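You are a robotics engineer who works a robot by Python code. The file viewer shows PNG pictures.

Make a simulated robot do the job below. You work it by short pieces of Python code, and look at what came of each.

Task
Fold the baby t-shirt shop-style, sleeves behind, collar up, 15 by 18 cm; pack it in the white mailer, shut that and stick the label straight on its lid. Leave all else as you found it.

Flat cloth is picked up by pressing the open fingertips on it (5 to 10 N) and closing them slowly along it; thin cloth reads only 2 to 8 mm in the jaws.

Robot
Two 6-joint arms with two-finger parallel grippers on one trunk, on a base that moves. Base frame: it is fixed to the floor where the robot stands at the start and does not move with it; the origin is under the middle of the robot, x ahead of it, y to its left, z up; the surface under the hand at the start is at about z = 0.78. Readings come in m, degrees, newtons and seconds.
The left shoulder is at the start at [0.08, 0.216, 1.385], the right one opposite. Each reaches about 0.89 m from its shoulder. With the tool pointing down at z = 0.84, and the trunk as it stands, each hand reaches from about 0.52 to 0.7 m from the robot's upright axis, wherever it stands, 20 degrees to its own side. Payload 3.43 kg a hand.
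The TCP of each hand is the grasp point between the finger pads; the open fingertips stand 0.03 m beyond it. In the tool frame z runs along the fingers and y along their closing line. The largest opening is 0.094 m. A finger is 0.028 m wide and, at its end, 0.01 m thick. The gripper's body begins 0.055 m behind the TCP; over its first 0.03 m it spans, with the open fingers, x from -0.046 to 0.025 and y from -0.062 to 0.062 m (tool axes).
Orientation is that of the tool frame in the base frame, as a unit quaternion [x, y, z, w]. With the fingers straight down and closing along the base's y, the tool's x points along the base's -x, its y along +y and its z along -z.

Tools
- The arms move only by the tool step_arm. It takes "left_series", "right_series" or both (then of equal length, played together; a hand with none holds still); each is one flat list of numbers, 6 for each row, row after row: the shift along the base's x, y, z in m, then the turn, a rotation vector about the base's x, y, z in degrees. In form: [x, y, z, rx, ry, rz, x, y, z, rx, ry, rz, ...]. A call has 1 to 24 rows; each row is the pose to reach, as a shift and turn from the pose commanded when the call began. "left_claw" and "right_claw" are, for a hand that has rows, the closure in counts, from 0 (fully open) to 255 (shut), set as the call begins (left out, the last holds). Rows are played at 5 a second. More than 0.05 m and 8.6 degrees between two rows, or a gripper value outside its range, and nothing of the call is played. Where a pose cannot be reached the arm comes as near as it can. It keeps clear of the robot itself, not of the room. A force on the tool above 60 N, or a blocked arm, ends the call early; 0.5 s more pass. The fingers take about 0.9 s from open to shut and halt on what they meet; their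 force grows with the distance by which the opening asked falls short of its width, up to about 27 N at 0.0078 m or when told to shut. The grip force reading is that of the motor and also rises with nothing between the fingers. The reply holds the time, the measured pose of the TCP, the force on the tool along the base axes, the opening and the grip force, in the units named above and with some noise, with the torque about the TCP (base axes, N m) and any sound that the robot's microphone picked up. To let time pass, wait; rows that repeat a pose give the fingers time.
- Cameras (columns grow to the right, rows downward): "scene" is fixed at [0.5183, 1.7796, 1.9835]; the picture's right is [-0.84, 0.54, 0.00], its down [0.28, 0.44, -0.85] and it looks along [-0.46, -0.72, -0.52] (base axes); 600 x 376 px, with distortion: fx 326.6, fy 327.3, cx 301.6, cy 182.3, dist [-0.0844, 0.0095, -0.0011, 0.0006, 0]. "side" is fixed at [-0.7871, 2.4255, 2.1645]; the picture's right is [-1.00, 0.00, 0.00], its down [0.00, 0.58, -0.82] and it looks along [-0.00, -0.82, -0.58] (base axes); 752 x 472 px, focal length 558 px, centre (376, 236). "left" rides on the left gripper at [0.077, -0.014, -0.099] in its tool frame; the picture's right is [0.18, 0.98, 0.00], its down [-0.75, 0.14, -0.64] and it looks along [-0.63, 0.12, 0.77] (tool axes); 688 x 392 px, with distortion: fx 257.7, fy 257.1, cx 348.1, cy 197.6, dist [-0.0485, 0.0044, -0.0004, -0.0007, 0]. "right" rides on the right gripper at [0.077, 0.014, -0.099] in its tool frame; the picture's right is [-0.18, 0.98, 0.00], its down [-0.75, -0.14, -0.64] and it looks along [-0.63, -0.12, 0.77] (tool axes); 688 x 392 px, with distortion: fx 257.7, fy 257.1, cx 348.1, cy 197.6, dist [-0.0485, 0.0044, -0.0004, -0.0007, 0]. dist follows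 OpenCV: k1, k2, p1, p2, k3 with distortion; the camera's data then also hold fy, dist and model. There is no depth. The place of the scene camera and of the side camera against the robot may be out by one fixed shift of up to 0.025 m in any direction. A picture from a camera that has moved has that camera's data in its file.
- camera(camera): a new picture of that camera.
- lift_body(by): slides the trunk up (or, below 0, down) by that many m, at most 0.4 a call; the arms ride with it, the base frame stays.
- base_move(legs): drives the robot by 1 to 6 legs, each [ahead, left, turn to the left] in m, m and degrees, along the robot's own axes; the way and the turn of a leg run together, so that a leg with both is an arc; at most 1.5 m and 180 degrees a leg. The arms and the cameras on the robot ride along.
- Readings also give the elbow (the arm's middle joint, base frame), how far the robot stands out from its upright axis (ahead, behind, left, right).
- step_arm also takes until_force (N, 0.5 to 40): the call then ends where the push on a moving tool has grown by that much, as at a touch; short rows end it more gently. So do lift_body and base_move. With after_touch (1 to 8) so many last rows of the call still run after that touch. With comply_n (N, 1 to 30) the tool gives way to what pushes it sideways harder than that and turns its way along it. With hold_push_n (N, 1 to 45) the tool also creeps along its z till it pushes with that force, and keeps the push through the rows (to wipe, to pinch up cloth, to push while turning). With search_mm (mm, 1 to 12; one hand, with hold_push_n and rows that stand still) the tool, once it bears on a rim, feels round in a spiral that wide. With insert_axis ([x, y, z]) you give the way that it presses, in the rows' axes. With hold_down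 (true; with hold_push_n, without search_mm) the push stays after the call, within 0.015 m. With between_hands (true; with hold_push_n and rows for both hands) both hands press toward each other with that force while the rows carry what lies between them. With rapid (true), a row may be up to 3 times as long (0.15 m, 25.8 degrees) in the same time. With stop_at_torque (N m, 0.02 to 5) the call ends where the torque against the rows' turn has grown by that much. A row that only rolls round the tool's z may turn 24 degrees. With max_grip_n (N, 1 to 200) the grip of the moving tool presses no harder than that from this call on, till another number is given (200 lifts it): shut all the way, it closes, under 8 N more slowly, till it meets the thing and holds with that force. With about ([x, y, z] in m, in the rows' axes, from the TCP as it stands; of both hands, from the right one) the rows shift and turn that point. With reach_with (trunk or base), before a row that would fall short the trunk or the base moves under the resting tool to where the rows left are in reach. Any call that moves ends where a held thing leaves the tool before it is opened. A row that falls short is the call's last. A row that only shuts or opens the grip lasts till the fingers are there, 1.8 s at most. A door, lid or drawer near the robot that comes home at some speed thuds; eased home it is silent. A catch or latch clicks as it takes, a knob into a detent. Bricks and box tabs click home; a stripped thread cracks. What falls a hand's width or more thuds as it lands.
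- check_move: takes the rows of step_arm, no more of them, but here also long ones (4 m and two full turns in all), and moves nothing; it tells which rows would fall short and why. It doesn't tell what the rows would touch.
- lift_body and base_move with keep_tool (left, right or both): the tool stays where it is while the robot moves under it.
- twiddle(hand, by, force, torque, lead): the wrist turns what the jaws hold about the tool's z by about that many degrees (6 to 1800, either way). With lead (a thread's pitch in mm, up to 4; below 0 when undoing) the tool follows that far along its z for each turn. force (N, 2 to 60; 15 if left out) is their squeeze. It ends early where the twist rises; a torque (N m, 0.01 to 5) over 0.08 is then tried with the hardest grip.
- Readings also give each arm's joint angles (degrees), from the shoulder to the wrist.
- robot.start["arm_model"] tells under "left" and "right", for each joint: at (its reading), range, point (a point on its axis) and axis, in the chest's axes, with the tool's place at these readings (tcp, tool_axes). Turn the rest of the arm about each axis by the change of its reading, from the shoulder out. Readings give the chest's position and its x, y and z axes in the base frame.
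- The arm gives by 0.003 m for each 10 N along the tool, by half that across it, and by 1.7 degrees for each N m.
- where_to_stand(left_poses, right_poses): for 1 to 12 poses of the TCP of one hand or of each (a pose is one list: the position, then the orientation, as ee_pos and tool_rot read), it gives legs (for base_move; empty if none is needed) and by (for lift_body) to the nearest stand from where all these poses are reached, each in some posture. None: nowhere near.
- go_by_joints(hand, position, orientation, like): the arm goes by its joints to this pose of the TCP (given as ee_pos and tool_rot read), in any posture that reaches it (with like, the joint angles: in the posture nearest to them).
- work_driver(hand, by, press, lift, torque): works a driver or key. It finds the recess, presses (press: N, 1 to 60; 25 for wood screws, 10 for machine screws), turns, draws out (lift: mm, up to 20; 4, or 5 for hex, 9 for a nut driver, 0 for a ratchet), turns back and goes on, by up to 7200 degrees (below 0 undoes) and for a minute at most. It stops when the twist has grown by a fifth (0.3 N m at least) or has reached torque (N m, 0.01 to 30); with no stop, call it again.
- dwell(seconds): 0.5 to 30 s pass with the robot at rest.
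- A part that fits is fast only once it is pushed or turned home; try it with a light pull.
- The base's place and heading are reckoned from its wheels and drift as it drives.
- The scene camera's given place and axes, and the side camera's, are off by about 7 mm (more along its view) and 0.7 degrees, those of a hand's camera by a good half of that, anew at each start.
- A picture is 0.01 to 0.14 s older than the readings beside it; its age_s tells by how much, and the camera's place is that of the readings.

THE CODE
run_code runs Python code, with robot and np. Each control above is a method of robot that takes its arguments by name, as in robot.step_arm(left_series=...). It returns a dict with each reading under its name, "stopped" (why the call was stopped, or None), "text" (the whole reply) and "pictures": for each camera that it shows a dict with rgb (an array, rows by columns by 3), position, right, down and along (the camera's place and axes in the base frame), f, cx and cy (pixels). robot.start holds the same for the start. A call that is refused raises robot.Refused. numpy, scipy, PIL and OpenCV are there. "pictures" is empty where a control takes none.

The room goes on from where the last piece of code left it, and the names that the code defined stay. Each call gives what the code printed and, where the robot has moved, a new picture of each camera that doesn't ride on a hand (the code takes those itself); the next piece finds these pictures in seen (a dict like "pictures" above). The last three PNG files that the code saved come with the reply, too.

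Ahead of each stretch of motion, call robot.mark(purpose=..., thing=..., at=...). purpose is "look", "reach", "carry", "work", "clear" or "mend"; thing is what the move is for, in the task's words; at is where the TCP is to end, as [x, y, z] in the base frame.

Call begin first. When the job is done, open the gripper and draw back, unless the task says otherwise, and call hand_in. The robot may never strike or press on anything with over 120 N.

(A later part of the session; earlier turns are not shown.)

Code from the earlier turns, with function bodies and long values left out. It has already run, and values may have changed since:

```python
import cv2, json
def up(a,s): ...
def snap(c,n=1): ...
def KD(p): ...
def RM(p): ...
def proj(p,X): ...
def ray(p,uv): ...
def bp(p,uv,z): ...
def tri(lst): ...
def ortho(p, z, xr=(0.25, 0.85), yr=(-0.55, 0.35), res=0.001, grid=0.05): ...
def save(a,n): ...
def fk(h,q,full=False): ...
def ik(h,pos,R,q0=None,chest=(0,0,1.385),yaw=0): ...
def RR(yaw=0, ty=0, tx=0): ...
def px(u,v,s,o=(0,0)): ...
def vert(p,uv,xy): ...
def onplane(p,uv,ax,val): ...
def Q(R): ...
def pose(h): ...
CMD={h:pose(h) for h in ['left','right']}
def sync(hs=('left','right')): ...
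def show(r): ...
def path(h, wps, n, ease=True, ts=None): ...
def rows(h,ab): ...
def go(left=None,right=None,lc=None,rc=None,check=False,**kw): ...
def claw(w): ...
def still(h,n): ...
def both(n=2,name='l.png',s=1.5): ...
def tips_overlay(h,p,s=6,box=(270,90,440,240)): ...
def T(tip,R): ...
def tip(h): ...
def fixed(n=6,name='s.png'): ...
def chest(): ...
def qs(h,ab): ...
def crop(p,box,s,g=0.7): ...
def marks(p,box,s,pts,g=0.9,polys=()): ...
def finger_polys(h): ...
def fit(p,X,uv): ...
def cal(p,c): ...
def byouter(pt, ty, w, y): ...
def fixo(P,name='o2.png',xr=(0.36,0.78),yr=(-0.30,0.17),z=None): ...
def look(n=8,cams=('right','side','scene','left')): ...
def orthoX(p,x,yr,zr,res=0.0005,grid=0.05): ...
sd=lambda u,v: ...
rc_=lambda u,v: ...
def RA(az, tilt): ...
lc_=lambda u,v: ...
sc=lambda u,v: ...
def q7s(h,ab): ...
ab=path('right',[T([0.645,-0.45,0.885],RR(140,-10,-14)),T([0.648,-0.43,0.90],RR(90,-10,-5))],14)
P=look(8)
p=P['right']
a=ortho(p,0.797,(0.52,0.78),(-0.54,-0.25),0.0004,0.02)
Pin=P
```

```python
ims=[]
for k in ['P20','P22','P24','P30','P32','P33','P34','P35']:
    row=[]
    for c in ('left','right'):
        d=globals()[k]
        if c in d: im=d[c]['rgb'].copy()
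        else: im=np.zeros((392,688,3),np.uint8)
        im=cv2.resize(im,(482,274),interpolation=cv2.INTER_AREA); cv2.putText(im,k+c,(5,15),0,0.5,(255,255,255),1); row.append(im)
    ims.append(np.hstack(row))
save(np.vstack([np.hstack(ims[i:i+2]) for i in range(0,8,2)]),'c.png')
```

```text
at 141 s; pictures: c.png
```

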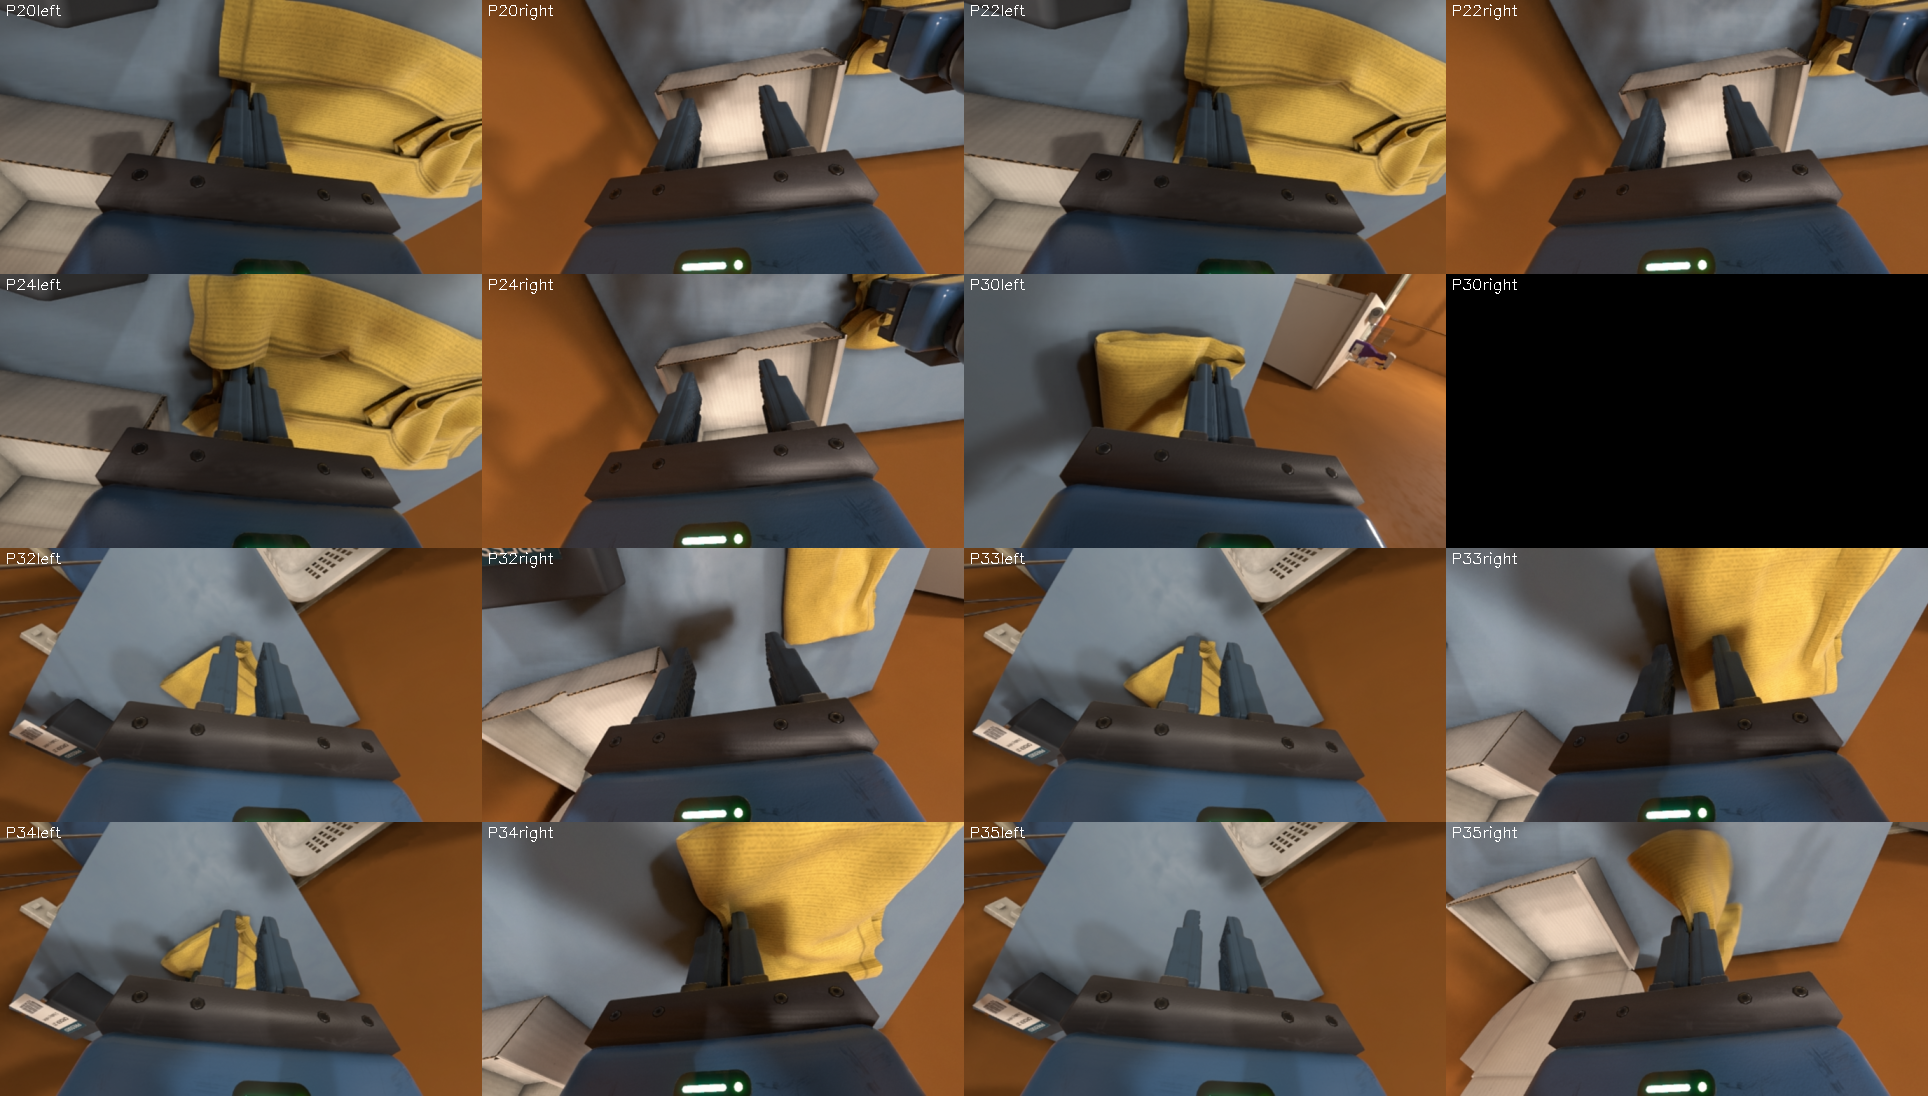

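```python
ims=[]
for k in ['P16','P17','P18a','P18','P19','P31']:
    d=globals()[k]
    if 'left' not in d: continue
    a=ortho(d['left'],0.786,(0.45,0.80),(-0.30,0.17),0.0008,0.05); cv2.putText(a,k,(5,35),0,0.6,(255,255,255),2); ims.append(a)
while len(ims)<6: ims.append(np.zeros_like(ims[0]))
save(np.vstack([np.hstack(ims[:3]),np.hstack(ims[3:6])]),'c.png')
```

```text
at 141 s; pictures: c.png
```

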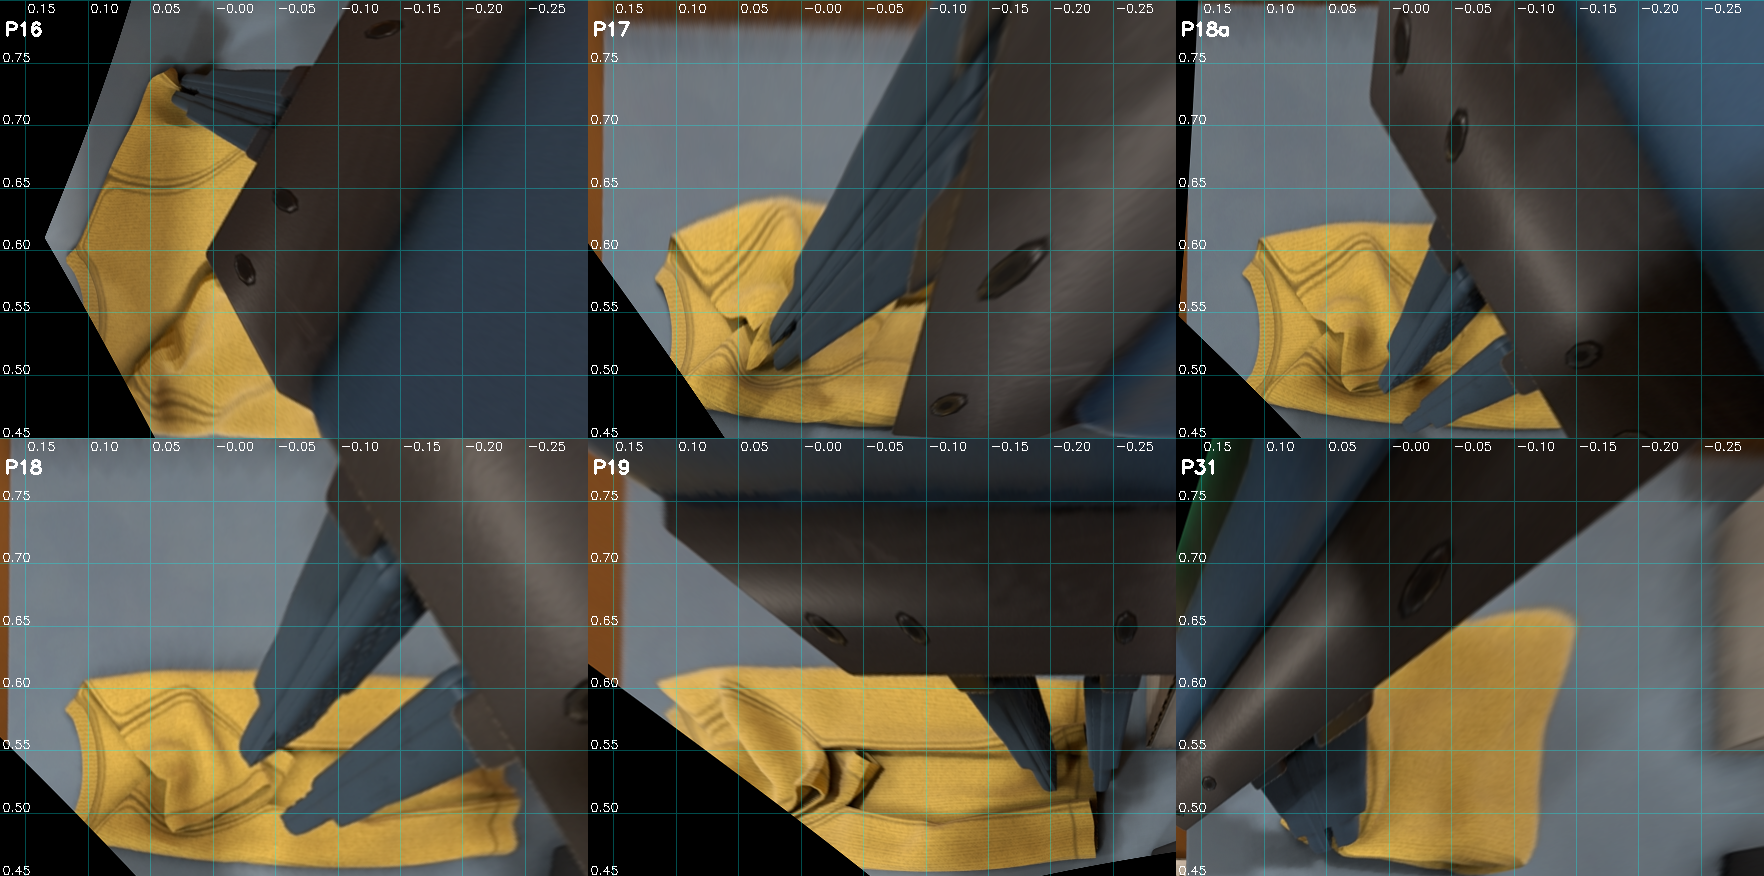

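```python
pl=snap('left',16); pr=Pin['right']; Cc=cal(snap('scene',16),'scene')
a=crop(pl,(255,115,355,185),12)
save(a[::-1,::-1],'c.png')
# rays of right-cam features, drawn into the left picture for heights .79...85
ov=a.copy()
feat={'farfold':(117,215),'farfold2':(400,135),'mid':(630,125),'nearfold':(1060,150),'nearfold2':(850,85),'kite_bot':(615,452),'kite_c':(552,705),'kite_l':(392,657),'kite_r':(700,752)}
for k,uv in feat.items():
    u=px(uv[0],uv[1],5,(250,0))
    for z in (0.79,0.80,0.81,0.82,0.83):
        X=bp(pr,[u],z)[0]; w=proj(pl,X[None])[0]
        q=((w[0]-255+0.5)*12-0.5,(w[1]-115+0.5)*12-0.5)
        cv2.circle(ov,(int(q[0]),int(q[1])),4,(255,0,0) if z==0.81 else (0,0,255),-1)
save(ov[::-1,::-1],'o.png')
```

```text
at 141 s; pictures: c.png, o.png
```

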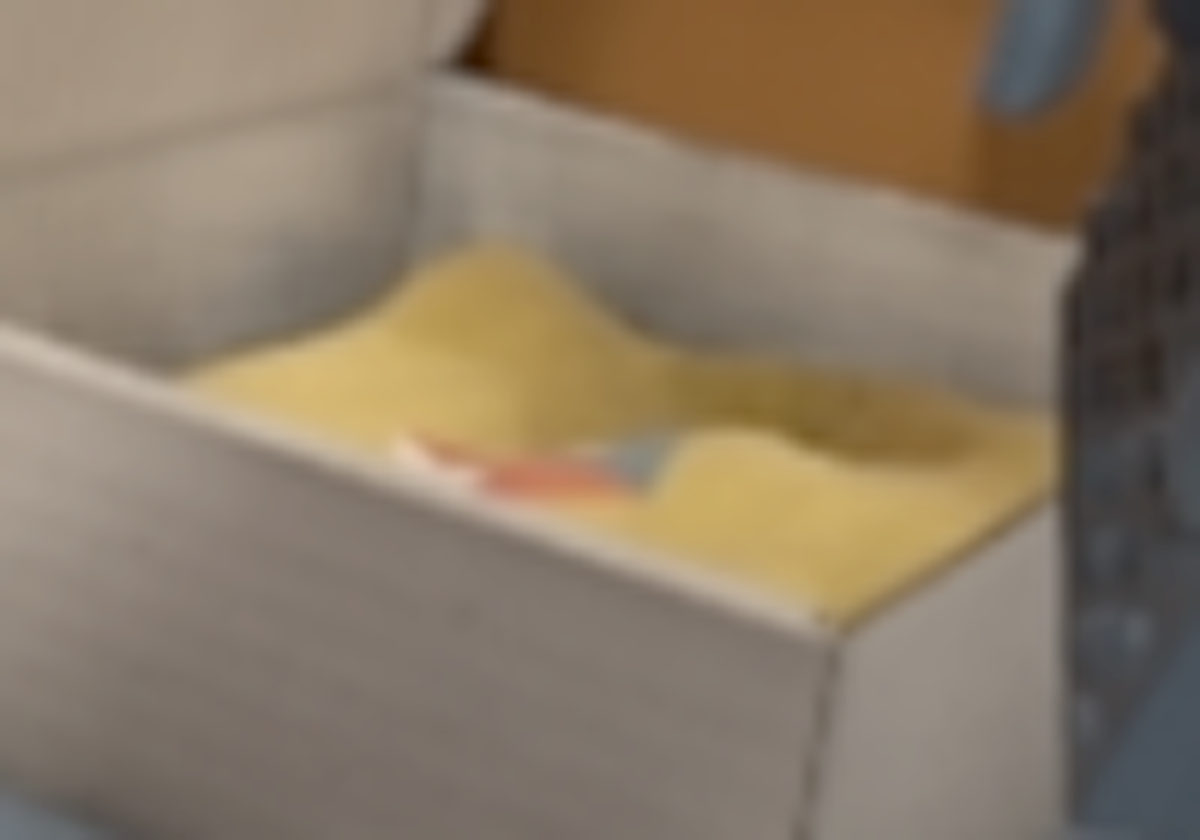

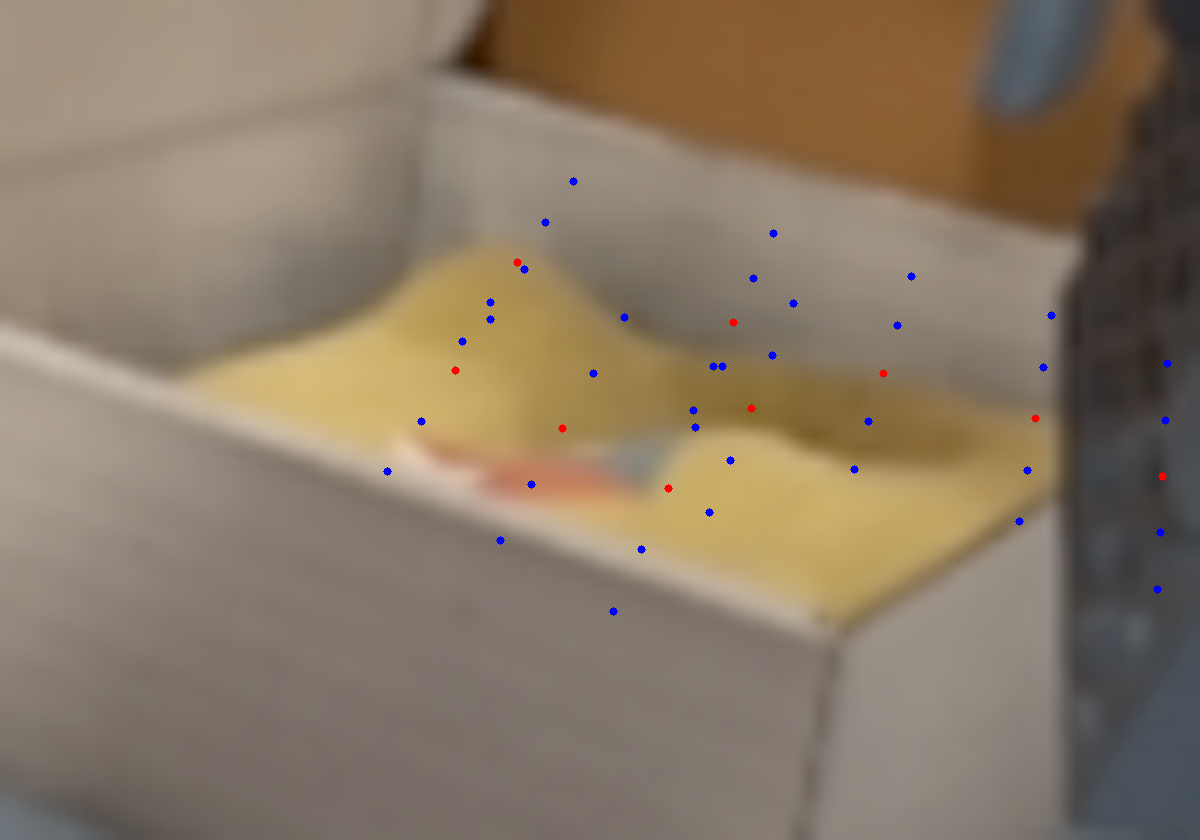

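```python
print(CMD['right'][0]-pose('right')[0])
Rp=RR(90,0,-4)
ab=path('right',[T([0.648,-0.468,0.85],RR(90,-2,-4)),T([0.648,-0.474,0.812],Rp)],7)
print(qs('right',ab))
robot.mark(purpose='work',thing='folded baby t-shirt (pat the fold flat)',at=[0.648,-0.473,0.824])
r=go(right=ab)
Pa=look(4,('right','left'))
ab=path('right',[T([0.648,-0.475,0.793],Rp)],4,ease=False)
r=go(right=ab,until_force=6)
print(tip('right'))
P=look(8)
p=P['right']
a=ortho(p,0.795,(0.52,0.78),(-0.54,-0.25),0.0004,0.02)
save(np.clip((a/255.)**0.75*255,0,255).astype(np.uint8),'o.png')
```

```text
[0.0012 0.0017 0.0043]
[(-87, 77, 0.0), (-87, 73, 0.0), (-85, 68, 0.0), (-84, 61, 0.0), (-81, 55, 0.0), (-78, 50, 0.0), (-75, 45, 0.0)]
t 142.5 stopped: None chest [0.0597, -0.17, 1.4547]
  left [ 0.5094 -0.0293  0.9569] z-axis [ 0.316 -0.588 -0.744] y-axis [0.882 0.472 0.002] F [-0.9, 1.4, 1.3] w 0.0941 g 0.0 q [8.4, -7.5, 0.0, 107.5, 39.2, -84.7, -68.7]
  right [ 0.6485 -0.4733  0.838 ] z-axis [ 0.003 -0.068 -0.998] y-axis [-1.     0.004 -0.003] F [0.0, 0.2, 0.7] w 0.0941 g 0.1 q [8.4, 30.6, 0.0, 44.3, -4.0, -74.1, -97.0]
  > right joints allow a turn about the tool's z of: [270.0, -70.0]
t 144.5 stopped: stopped in row 4 (right hand): the force on the tool changed by as much as was asked; the commanded pose now lies on the row's line, as far along as the tool got chest [0.0596, -0.1701, 1.4546]
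  left [ 0.5093 -0.0294  0.9569] z-axis [ 0.316 -0.588 -0.744] y-axis [0.882 0.472 0.002] F [-1.5, 0.9, 1.0] w 0.0941 g 0.0 q [8.4, -7.5, 0.0, 107.5, 39.2, -84.7, -68.7]
  right [ 0.6486 -0.4743  0.8249] z-axis [ 0.001 -0.069 -0.998] y-axis [-1.     0.004 -0.002] F [-1.0, 0.7, 3.9] w 0.0941 g 0.0 q [8.5, 32.6, 0.0, 38.2, -4.1, -70.2, -96.8]
  > right joints allow a turn about the tool's z of: [270.0, -70.0]
  > stopped in row 4 (right hand): the force on the tool changed by as much as was asked; the commanded pose now lies on the row's line, as far along as the tool got
  (sync right )
[ 0.6486 -0.4764  0.795 ]
at 145 s; pictures: scene, side, l.png, o.png
```

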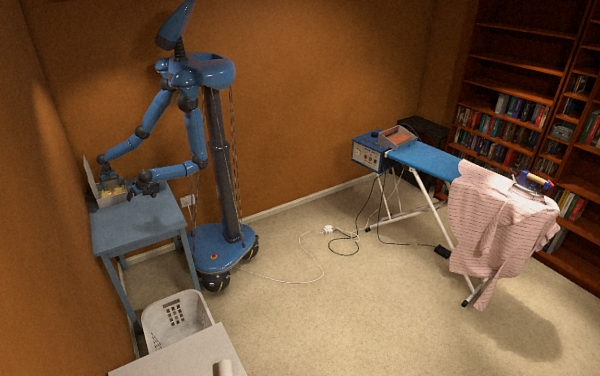

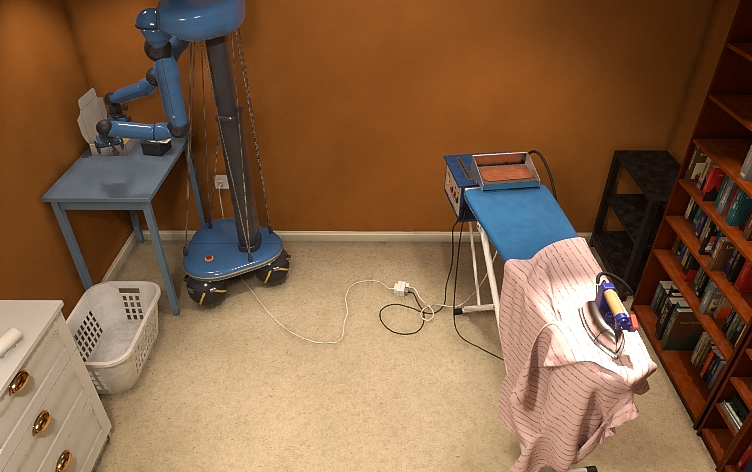

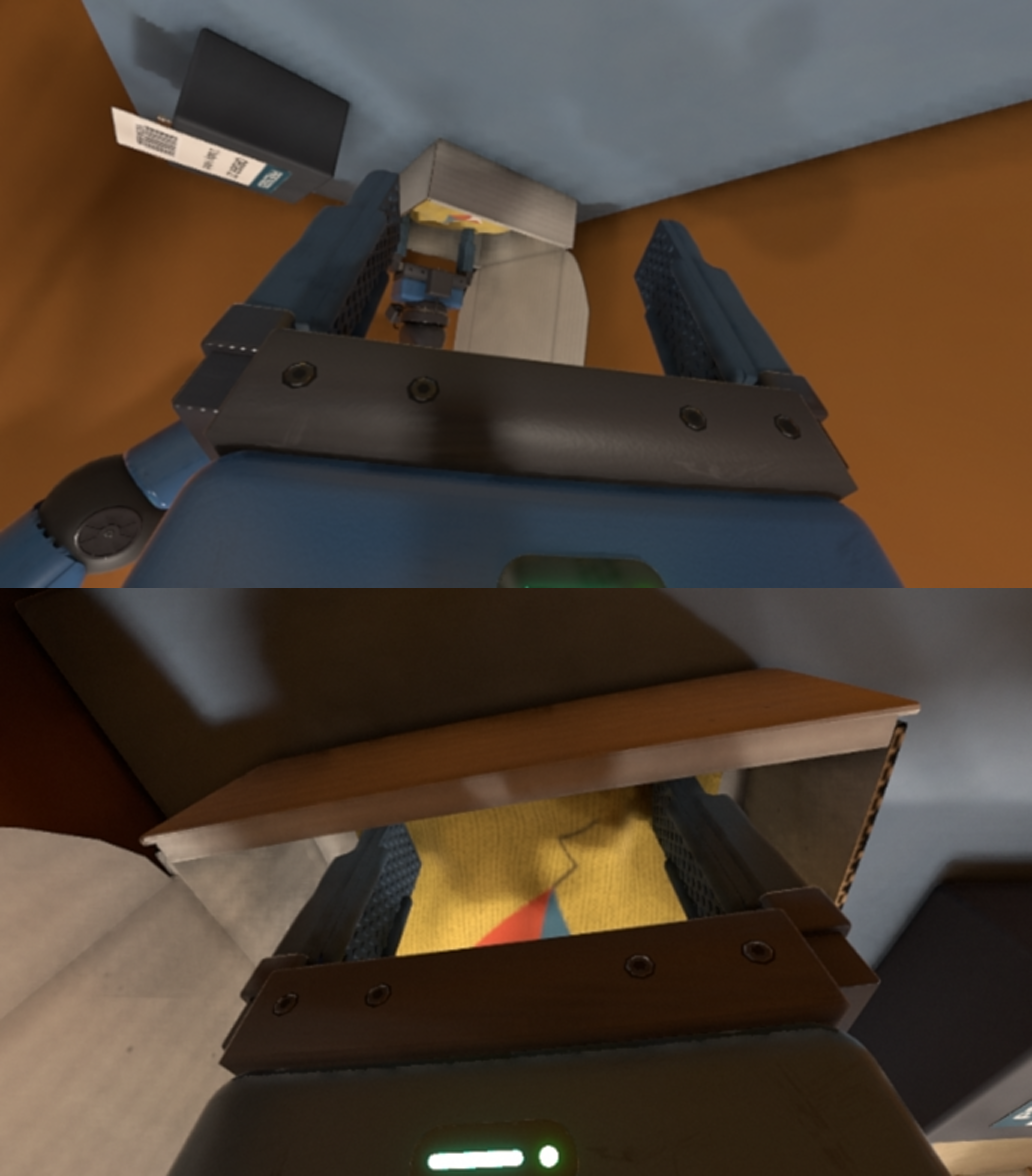

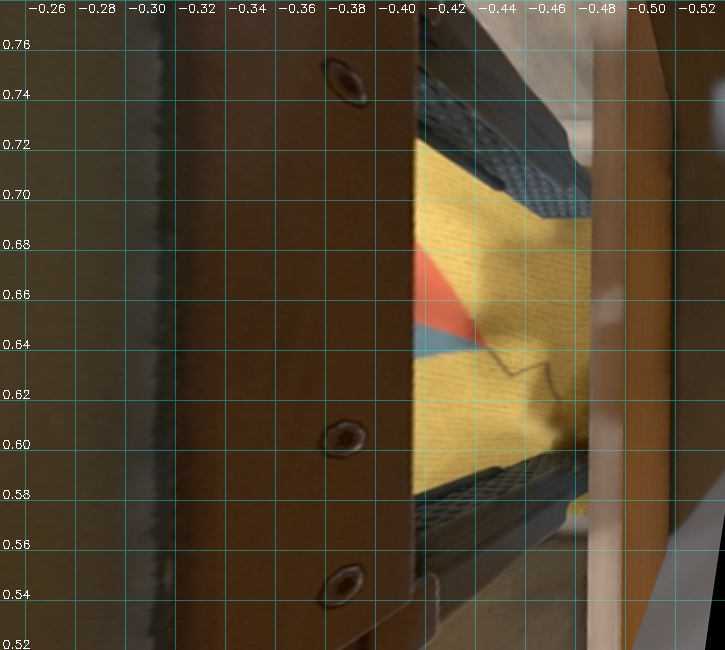

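```python
Rp=RR(90,0,-4)
ab=path('right',[T([0.648,-0.474,0.825],Rp),T([0.652,-0.405,0.85],RR(90,-2,-4))],7)
print(qs('right',ab))
robot.mark(purpose='reach',thing='folded baby t-shirt (middle)',at=[0.651,-0.403,0.88])
r=go(right=ab)
P=look(8)
p=P['right']
a=ortho(p,0.797,(0.52,0.78),(-0.54,-0.25),0.0004,0.02)
save(np.clip((a/255.)**0.75*255,0,255).astype(np.uint8),'o.png')
save(crop(snap('left',16),(255,115,355,185),12)[::-1,::-1],'c.png')
```

```text
[(-74, 43, 0.0), (-77, 48, 0.0), (-80, 52, 0.0), (-82, 56, 0.0), (-83, 59, 0.0), (-84, 60, 0.0), (-84, 60, 0.0)]
t 146.4 stopped: None chest [0.0597, -0.1699, 1.4547]
  left [ 0.5094 -0.0292  0.9569] z-axis [ 0.316 -0.588 -0.744] y-axis [0.882 0.472 0.002] F [-1.1, 0.7, 1.9] w 0.0941 g 0.1 q [8.4, -7.5, 0.0, 107.5, 39.2, -84.7, -68.7]
  right [ 0.6498 -0.4026  0.8786] z-axis [ 0.034 -0.068 -0.997] y-axis [-0.999 -0.005 -0.034] F [1.0, -0.5, 1.2] w 0.0941 g 0.1 q [0.5, 25.3, 0.0, 60.6, -3.9, -83.8, -90.3]
  > right joints allow a turn about the tool's z of: [260.0, -80.0]
at 146 s; pictures: scene, side, l.png, o.png, c.png
```

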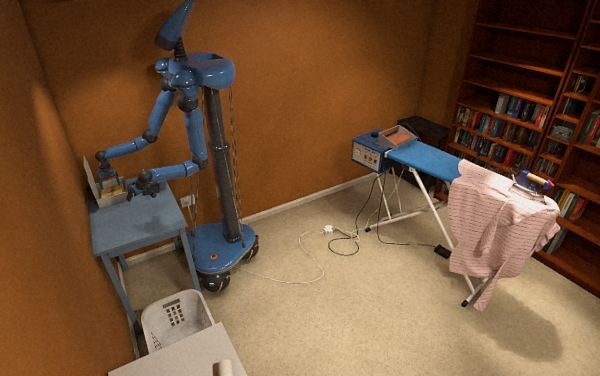

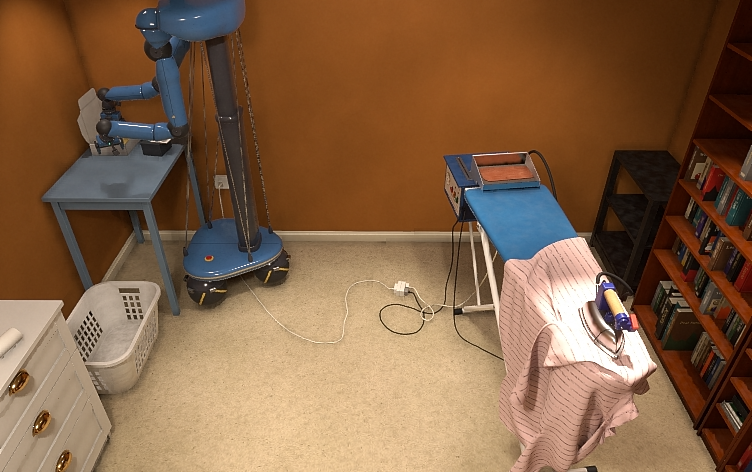

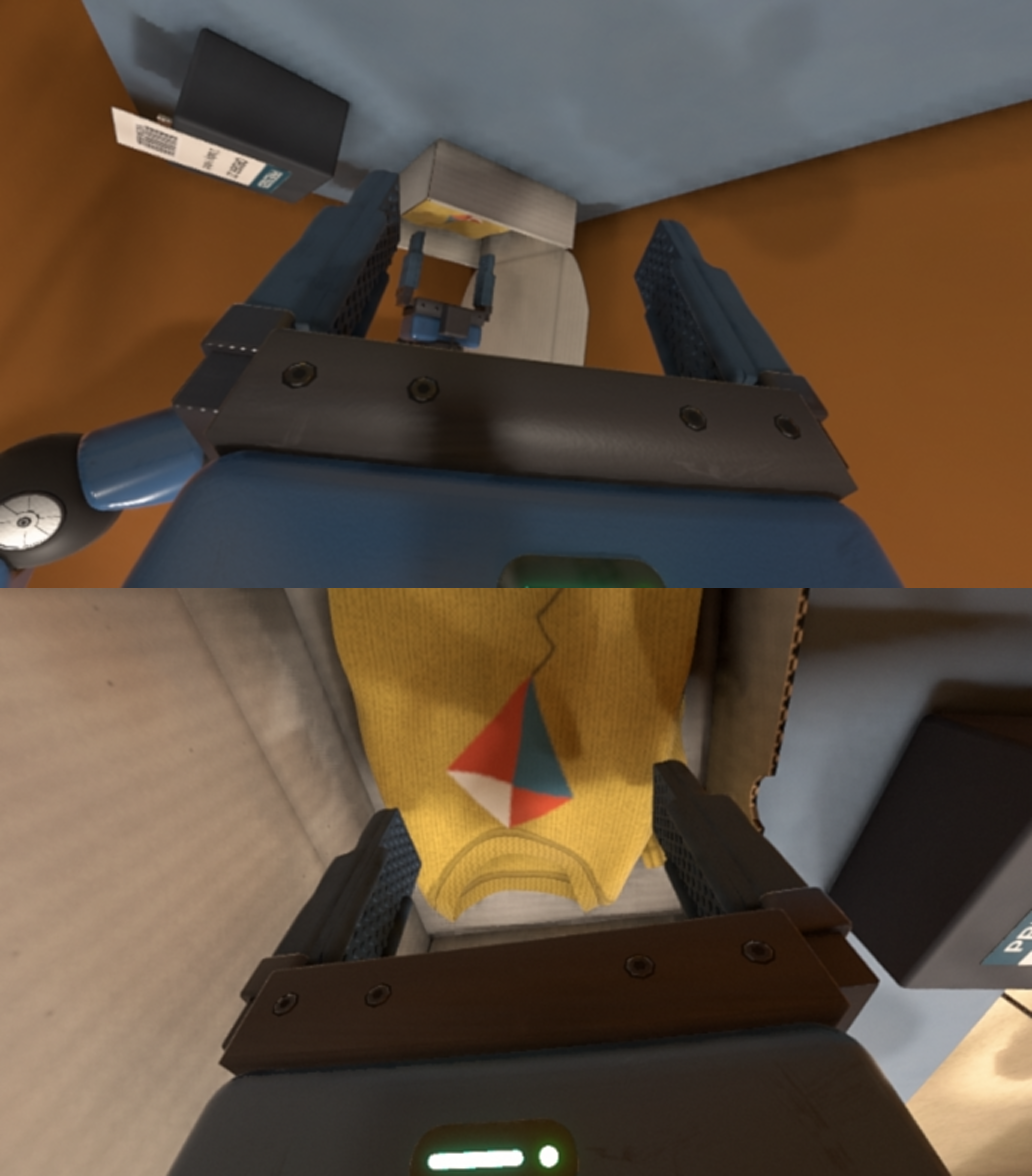

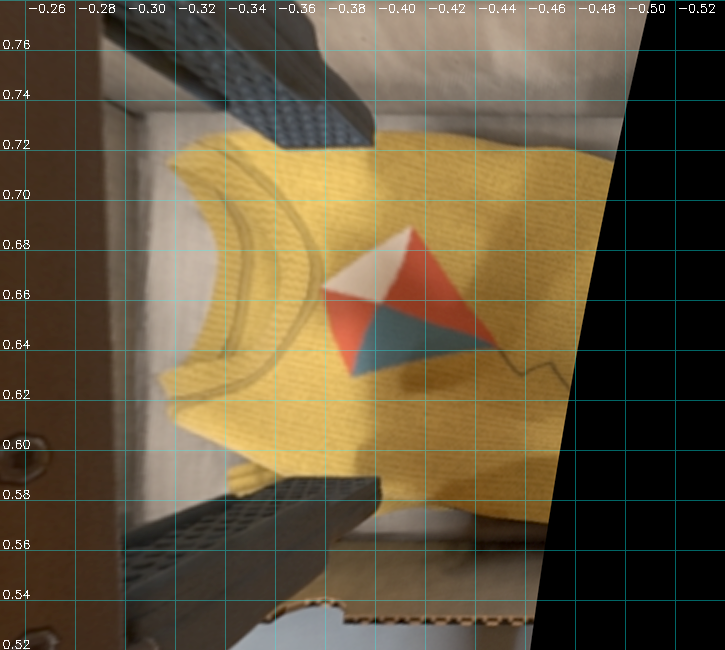

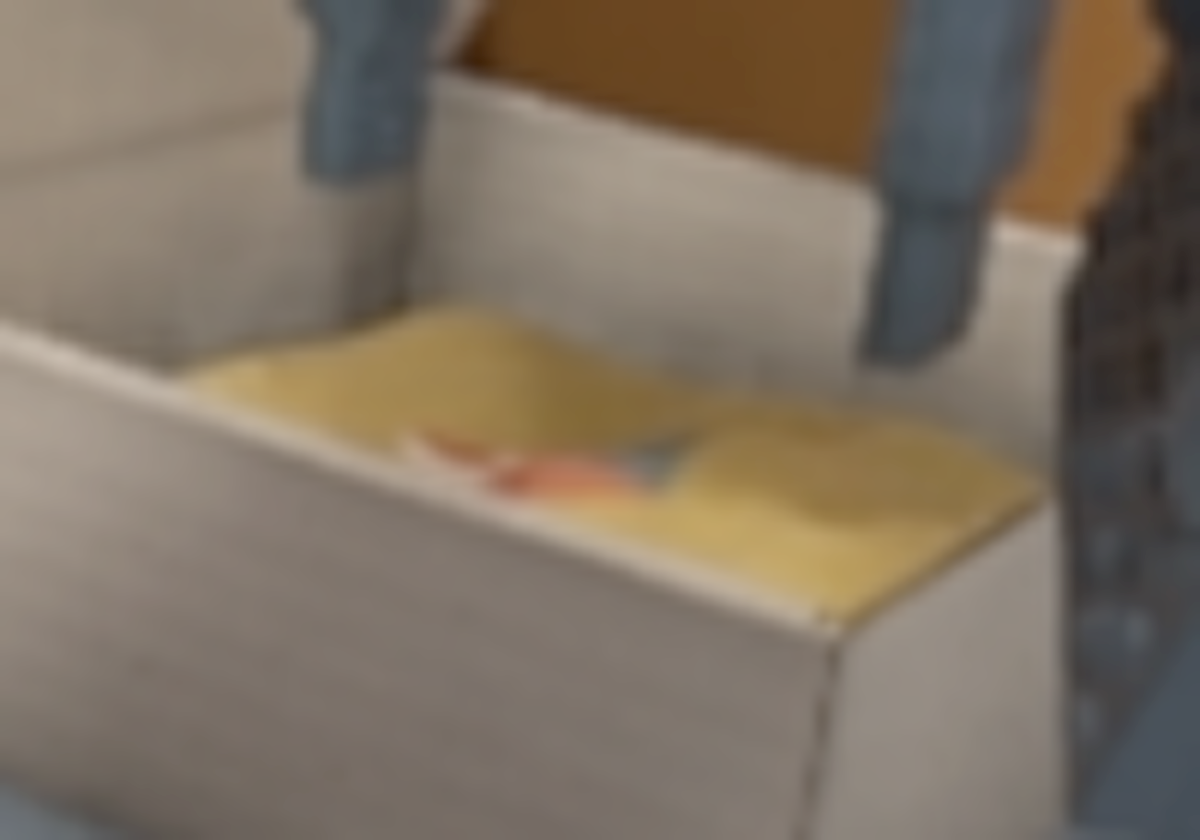

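```python
Rp=RR(90,0,0)
ab=path('right',[T([0.622,-0.335,0.83],Rp),T([0.615,-0.318,0.799],Rp)],8)
print(qs('right',ab))
robot.mark(purpose='mend',thing='baby t-shirt (square the collar half)',at=[0.615,-0.318,0.817])
r=go(right=ab,rc=claw(0.026))
P=look(8)
p=P['right']
a=ortho(p,0.787,(0.54,0.70),(-0.42,-0.26),0.00025,0.01)
save(np.clip((a/255.)**0.75*255,0,255).astype(np.uint8),'o.png')
print(tip('right'))
```

```text
[(-85, 61, 0.0), (-85, 62, 0.0), (-85, 63, 0.0), (-85, 63, 0.0), (-84, 62, 0.0), (-82, 60, 0.0), (-80, 57, 0.0), (-78, 55, 0.0)]
t 148.5 stopped: None chest [0.0595, -0.1701, 1.4547]
  left [ 0.5093 -0.0293  0.957 ] z-axis [ 0.316 -0.588 -0.744] y-axis [0.882 0.472 0.002] F [-1.2, 0.6, 1.8] w 0.0941 g 0.1 q [8.4, -7.5, 0.0, 107.5, 39.2, -84.7, -68.7]
  right [ 0.6135 -0.3175  0.8272] z-axis [-0.004 -0.001 -1.   ] y-axis [-1.     0.     0.004] F [-0.3, -0.2, 1.1] w 0.0264 g 0.0 q [-8.1, 23.2, 0.0, 54.5, -0.1, -77.9, -81.8]
  > right joints allow a turn about the tool's z of: [250.0, -90.0]
[ 0.6134 -0.3175  0.7972]
at 149 s; pictures: scene, side, l.png, o.png
```

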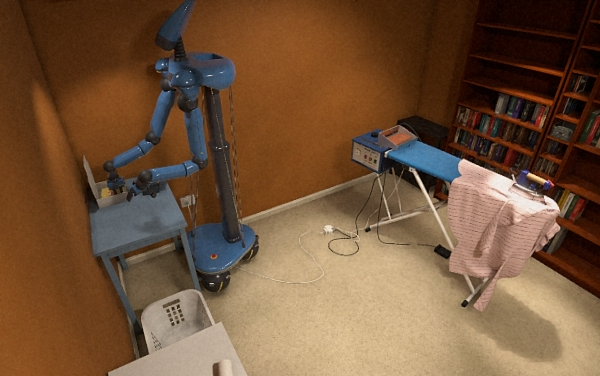

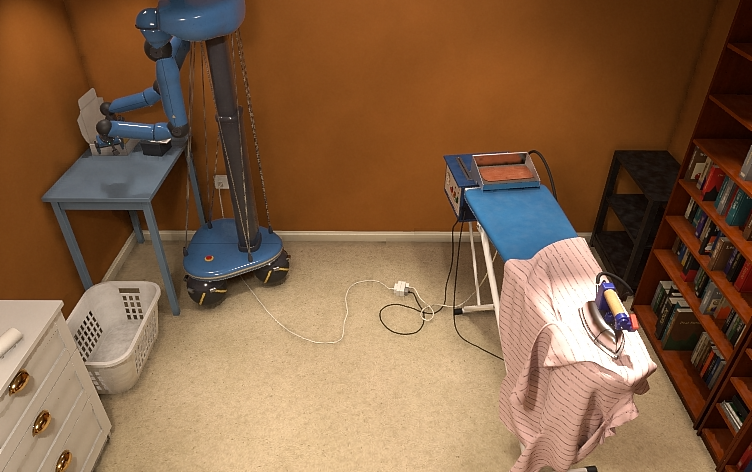

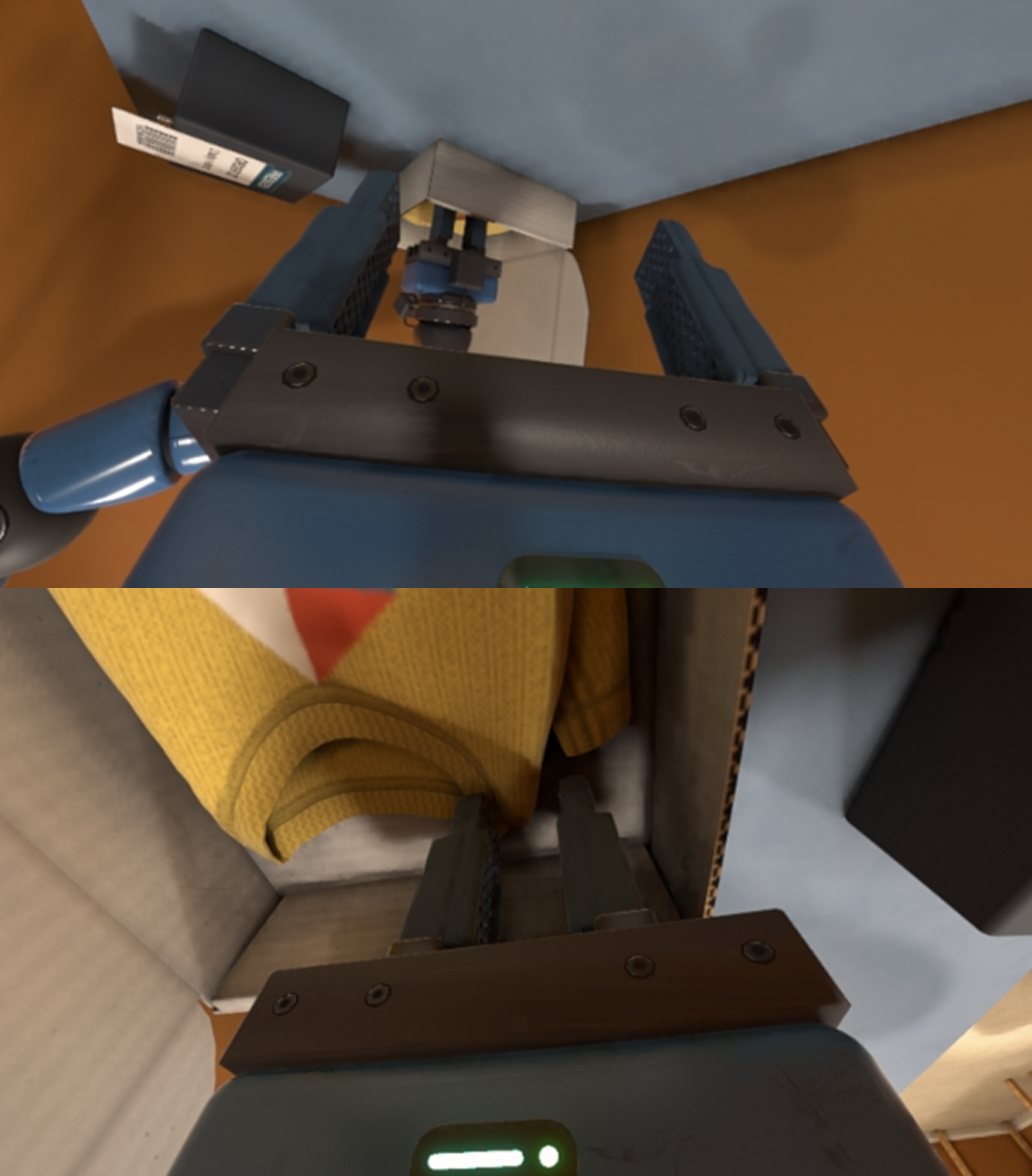

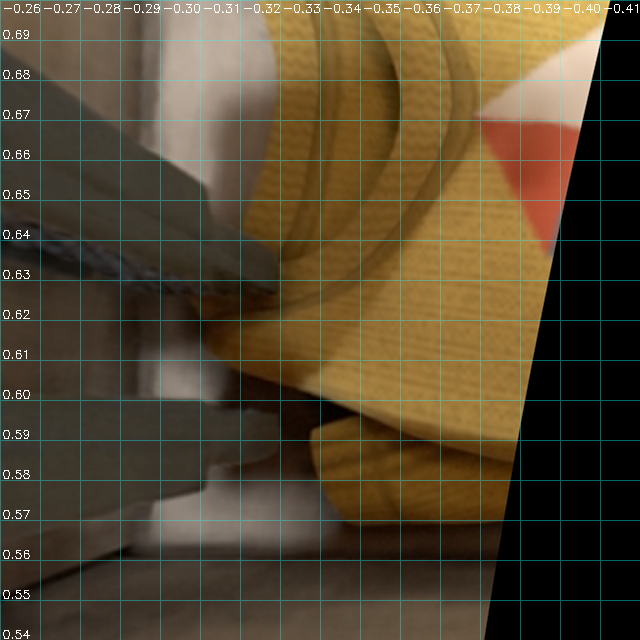

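```python
ab=path('right',[T([0.615,-0.319,0.786],Rp)],3,ease=False)
r=go(right=ab,until_force=5)
print(tip('right'))
r=go(right=still('right',8),rc=255,max_grip_n=7.5,hold_push_n=5)
print(tip('right'))
P=look(8)
```

```text
t 150.5 stopped: stopped in row 3 (right hand): the force on the tool changed by as much as was asked; the commanded pose now lies on the row's line, as far along as the tool got chest [0.0595, -0.17, 1.4547]
  left [ 0.5093 -0.0293  0.9569] z-axis [ 0.316 -0.588 -0.744] y-axis [0.882 0.472 0.002] F [-1.1, 0.1, 1.8] w 0.0941 g 0.0 q [8.4, -7.5, 0.0, 107.5, 39.2, -84.7, -68.7]
  right [ 0.6142 -0.3188  0.8164] z-axis [-0.004 -0.001 -1.   ] y-axis [-1.     0.     0.004] F [-0.8, -0.6, 2.8] w 0.0262 g 0.1 q [-7.9, 24.2, 0.0, 50.8, -0.1, -75.2, -81.9]
  > right joints allow a turn about the tool's z of: [250.0, -90.0]
  > stopped in row 3 (right hand): the force on the tool changed by as much as was asked; the commanded pose now lies on the row's line, as far along as the tool got
  (sync right )
[ 0.6141 -0.3188  0.7864]
t 153.8 stopped: None chest [0.0591, -0.1698, 1.4546]
  left [ 0.509  -0.0291  0.957 ] z-axis [ 0.318 -0.589 -0.743] y-axis [0.881 0.472 0.003] F [-1.2, 0.2, 1.9] w 0.0941 g 0.1 q [8.4, -7.5, 0.0, 107.5, 39.2, -84.7, -68.7]
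  right [ 0.614  -0.3187  0.8162] z-axis [ 0.    -0.003 -1.   ] y-axis [-1.    -0.003  0.   ] F [0.8, 0.4, 4.1] w 0.004 g 8.1 q [-7.9, 24.2, 0.0, 50.8, -0.1, -75.0, -82.0]
  > right joints allow a turn about the tool's z of: [250.0, -90.0]
  (sync right )
[ 0.614  -0.3188  0.7862]
at 154 s; pictures: scene, side, l.png
```

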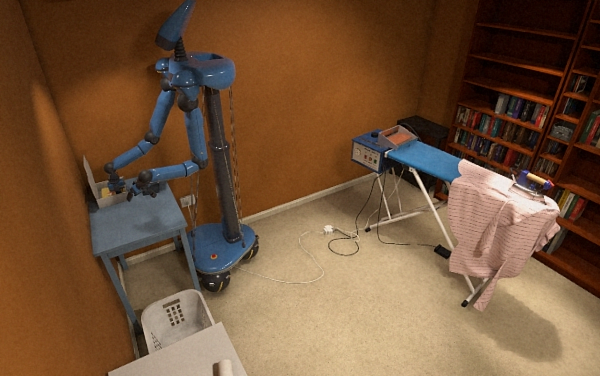

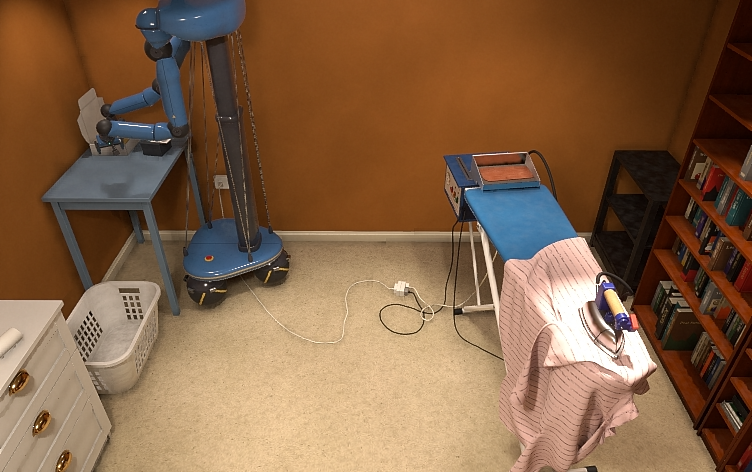

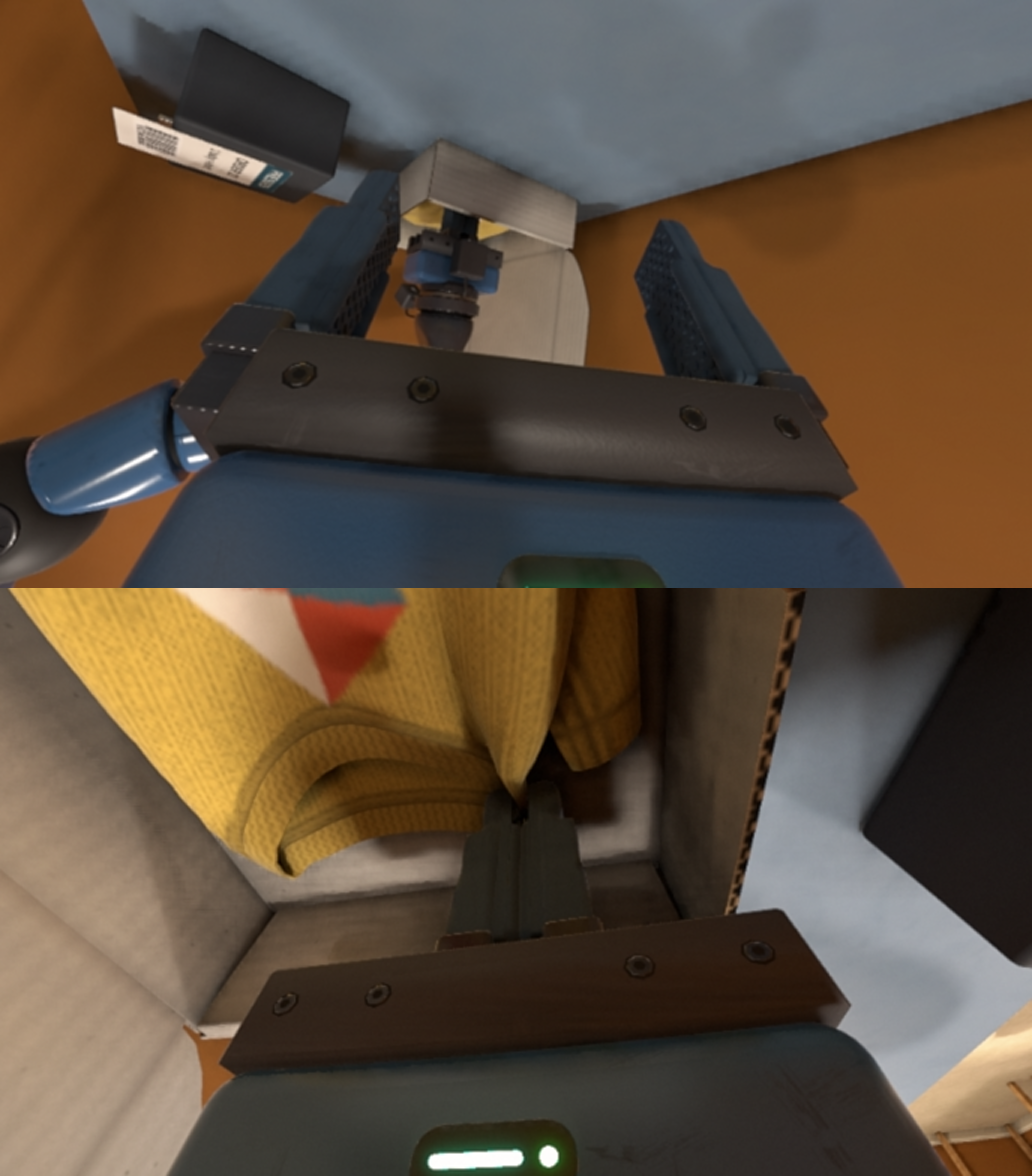

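```python
ab=path('right',[T([0.612,-0.320,0.818],Rp),T([0.592,-0.320,0.822],Rp),T([0.590,-0.3175,0.796],Rp)],11)
r=go(right=ab)
P=look(8)
p=P['right']
a=ortho(p,0.79,(0.54,0.76),(-0.44,-0.26),0.0003,0.01)
save(np.clip((a/255.)**0.75*255,0,255).astype(np.uint8),'o.png')
print(tip('right'))
```

```text
t 156.3 stopped: None chest [0.0598, -0.17, 1.4547]
  left [ 0.5094 -0.0293  0.9569] z-axis [ 0.316 -0.588 -0.744] y-axis [0.882 0.472 0.002] F [-1.1, 0.0, 2.0] w 0.0941 g 0.0 q [8.4, -7.5, 0.0, 107.5, 39.2, -84.7, -68.7]
  right [ 0.5904 -0.3174  0.8245] z-axis [-0.003 -0.    -1.   ] y-axis [-1.    -0.003  0.003] F [0.9, 0.8, 0.2] w 0.0038 g 7.1 q [-8.5, 18.5, 0.0, 61.2, 0.0, -79.9, -81.5]
  > right joints allow a turn about the tool's z of: [250.0, -90.0]
[ 0.5903 -0.3174  0.7945]
at 157 s; pictures: scene, side, l.png, o.png
```

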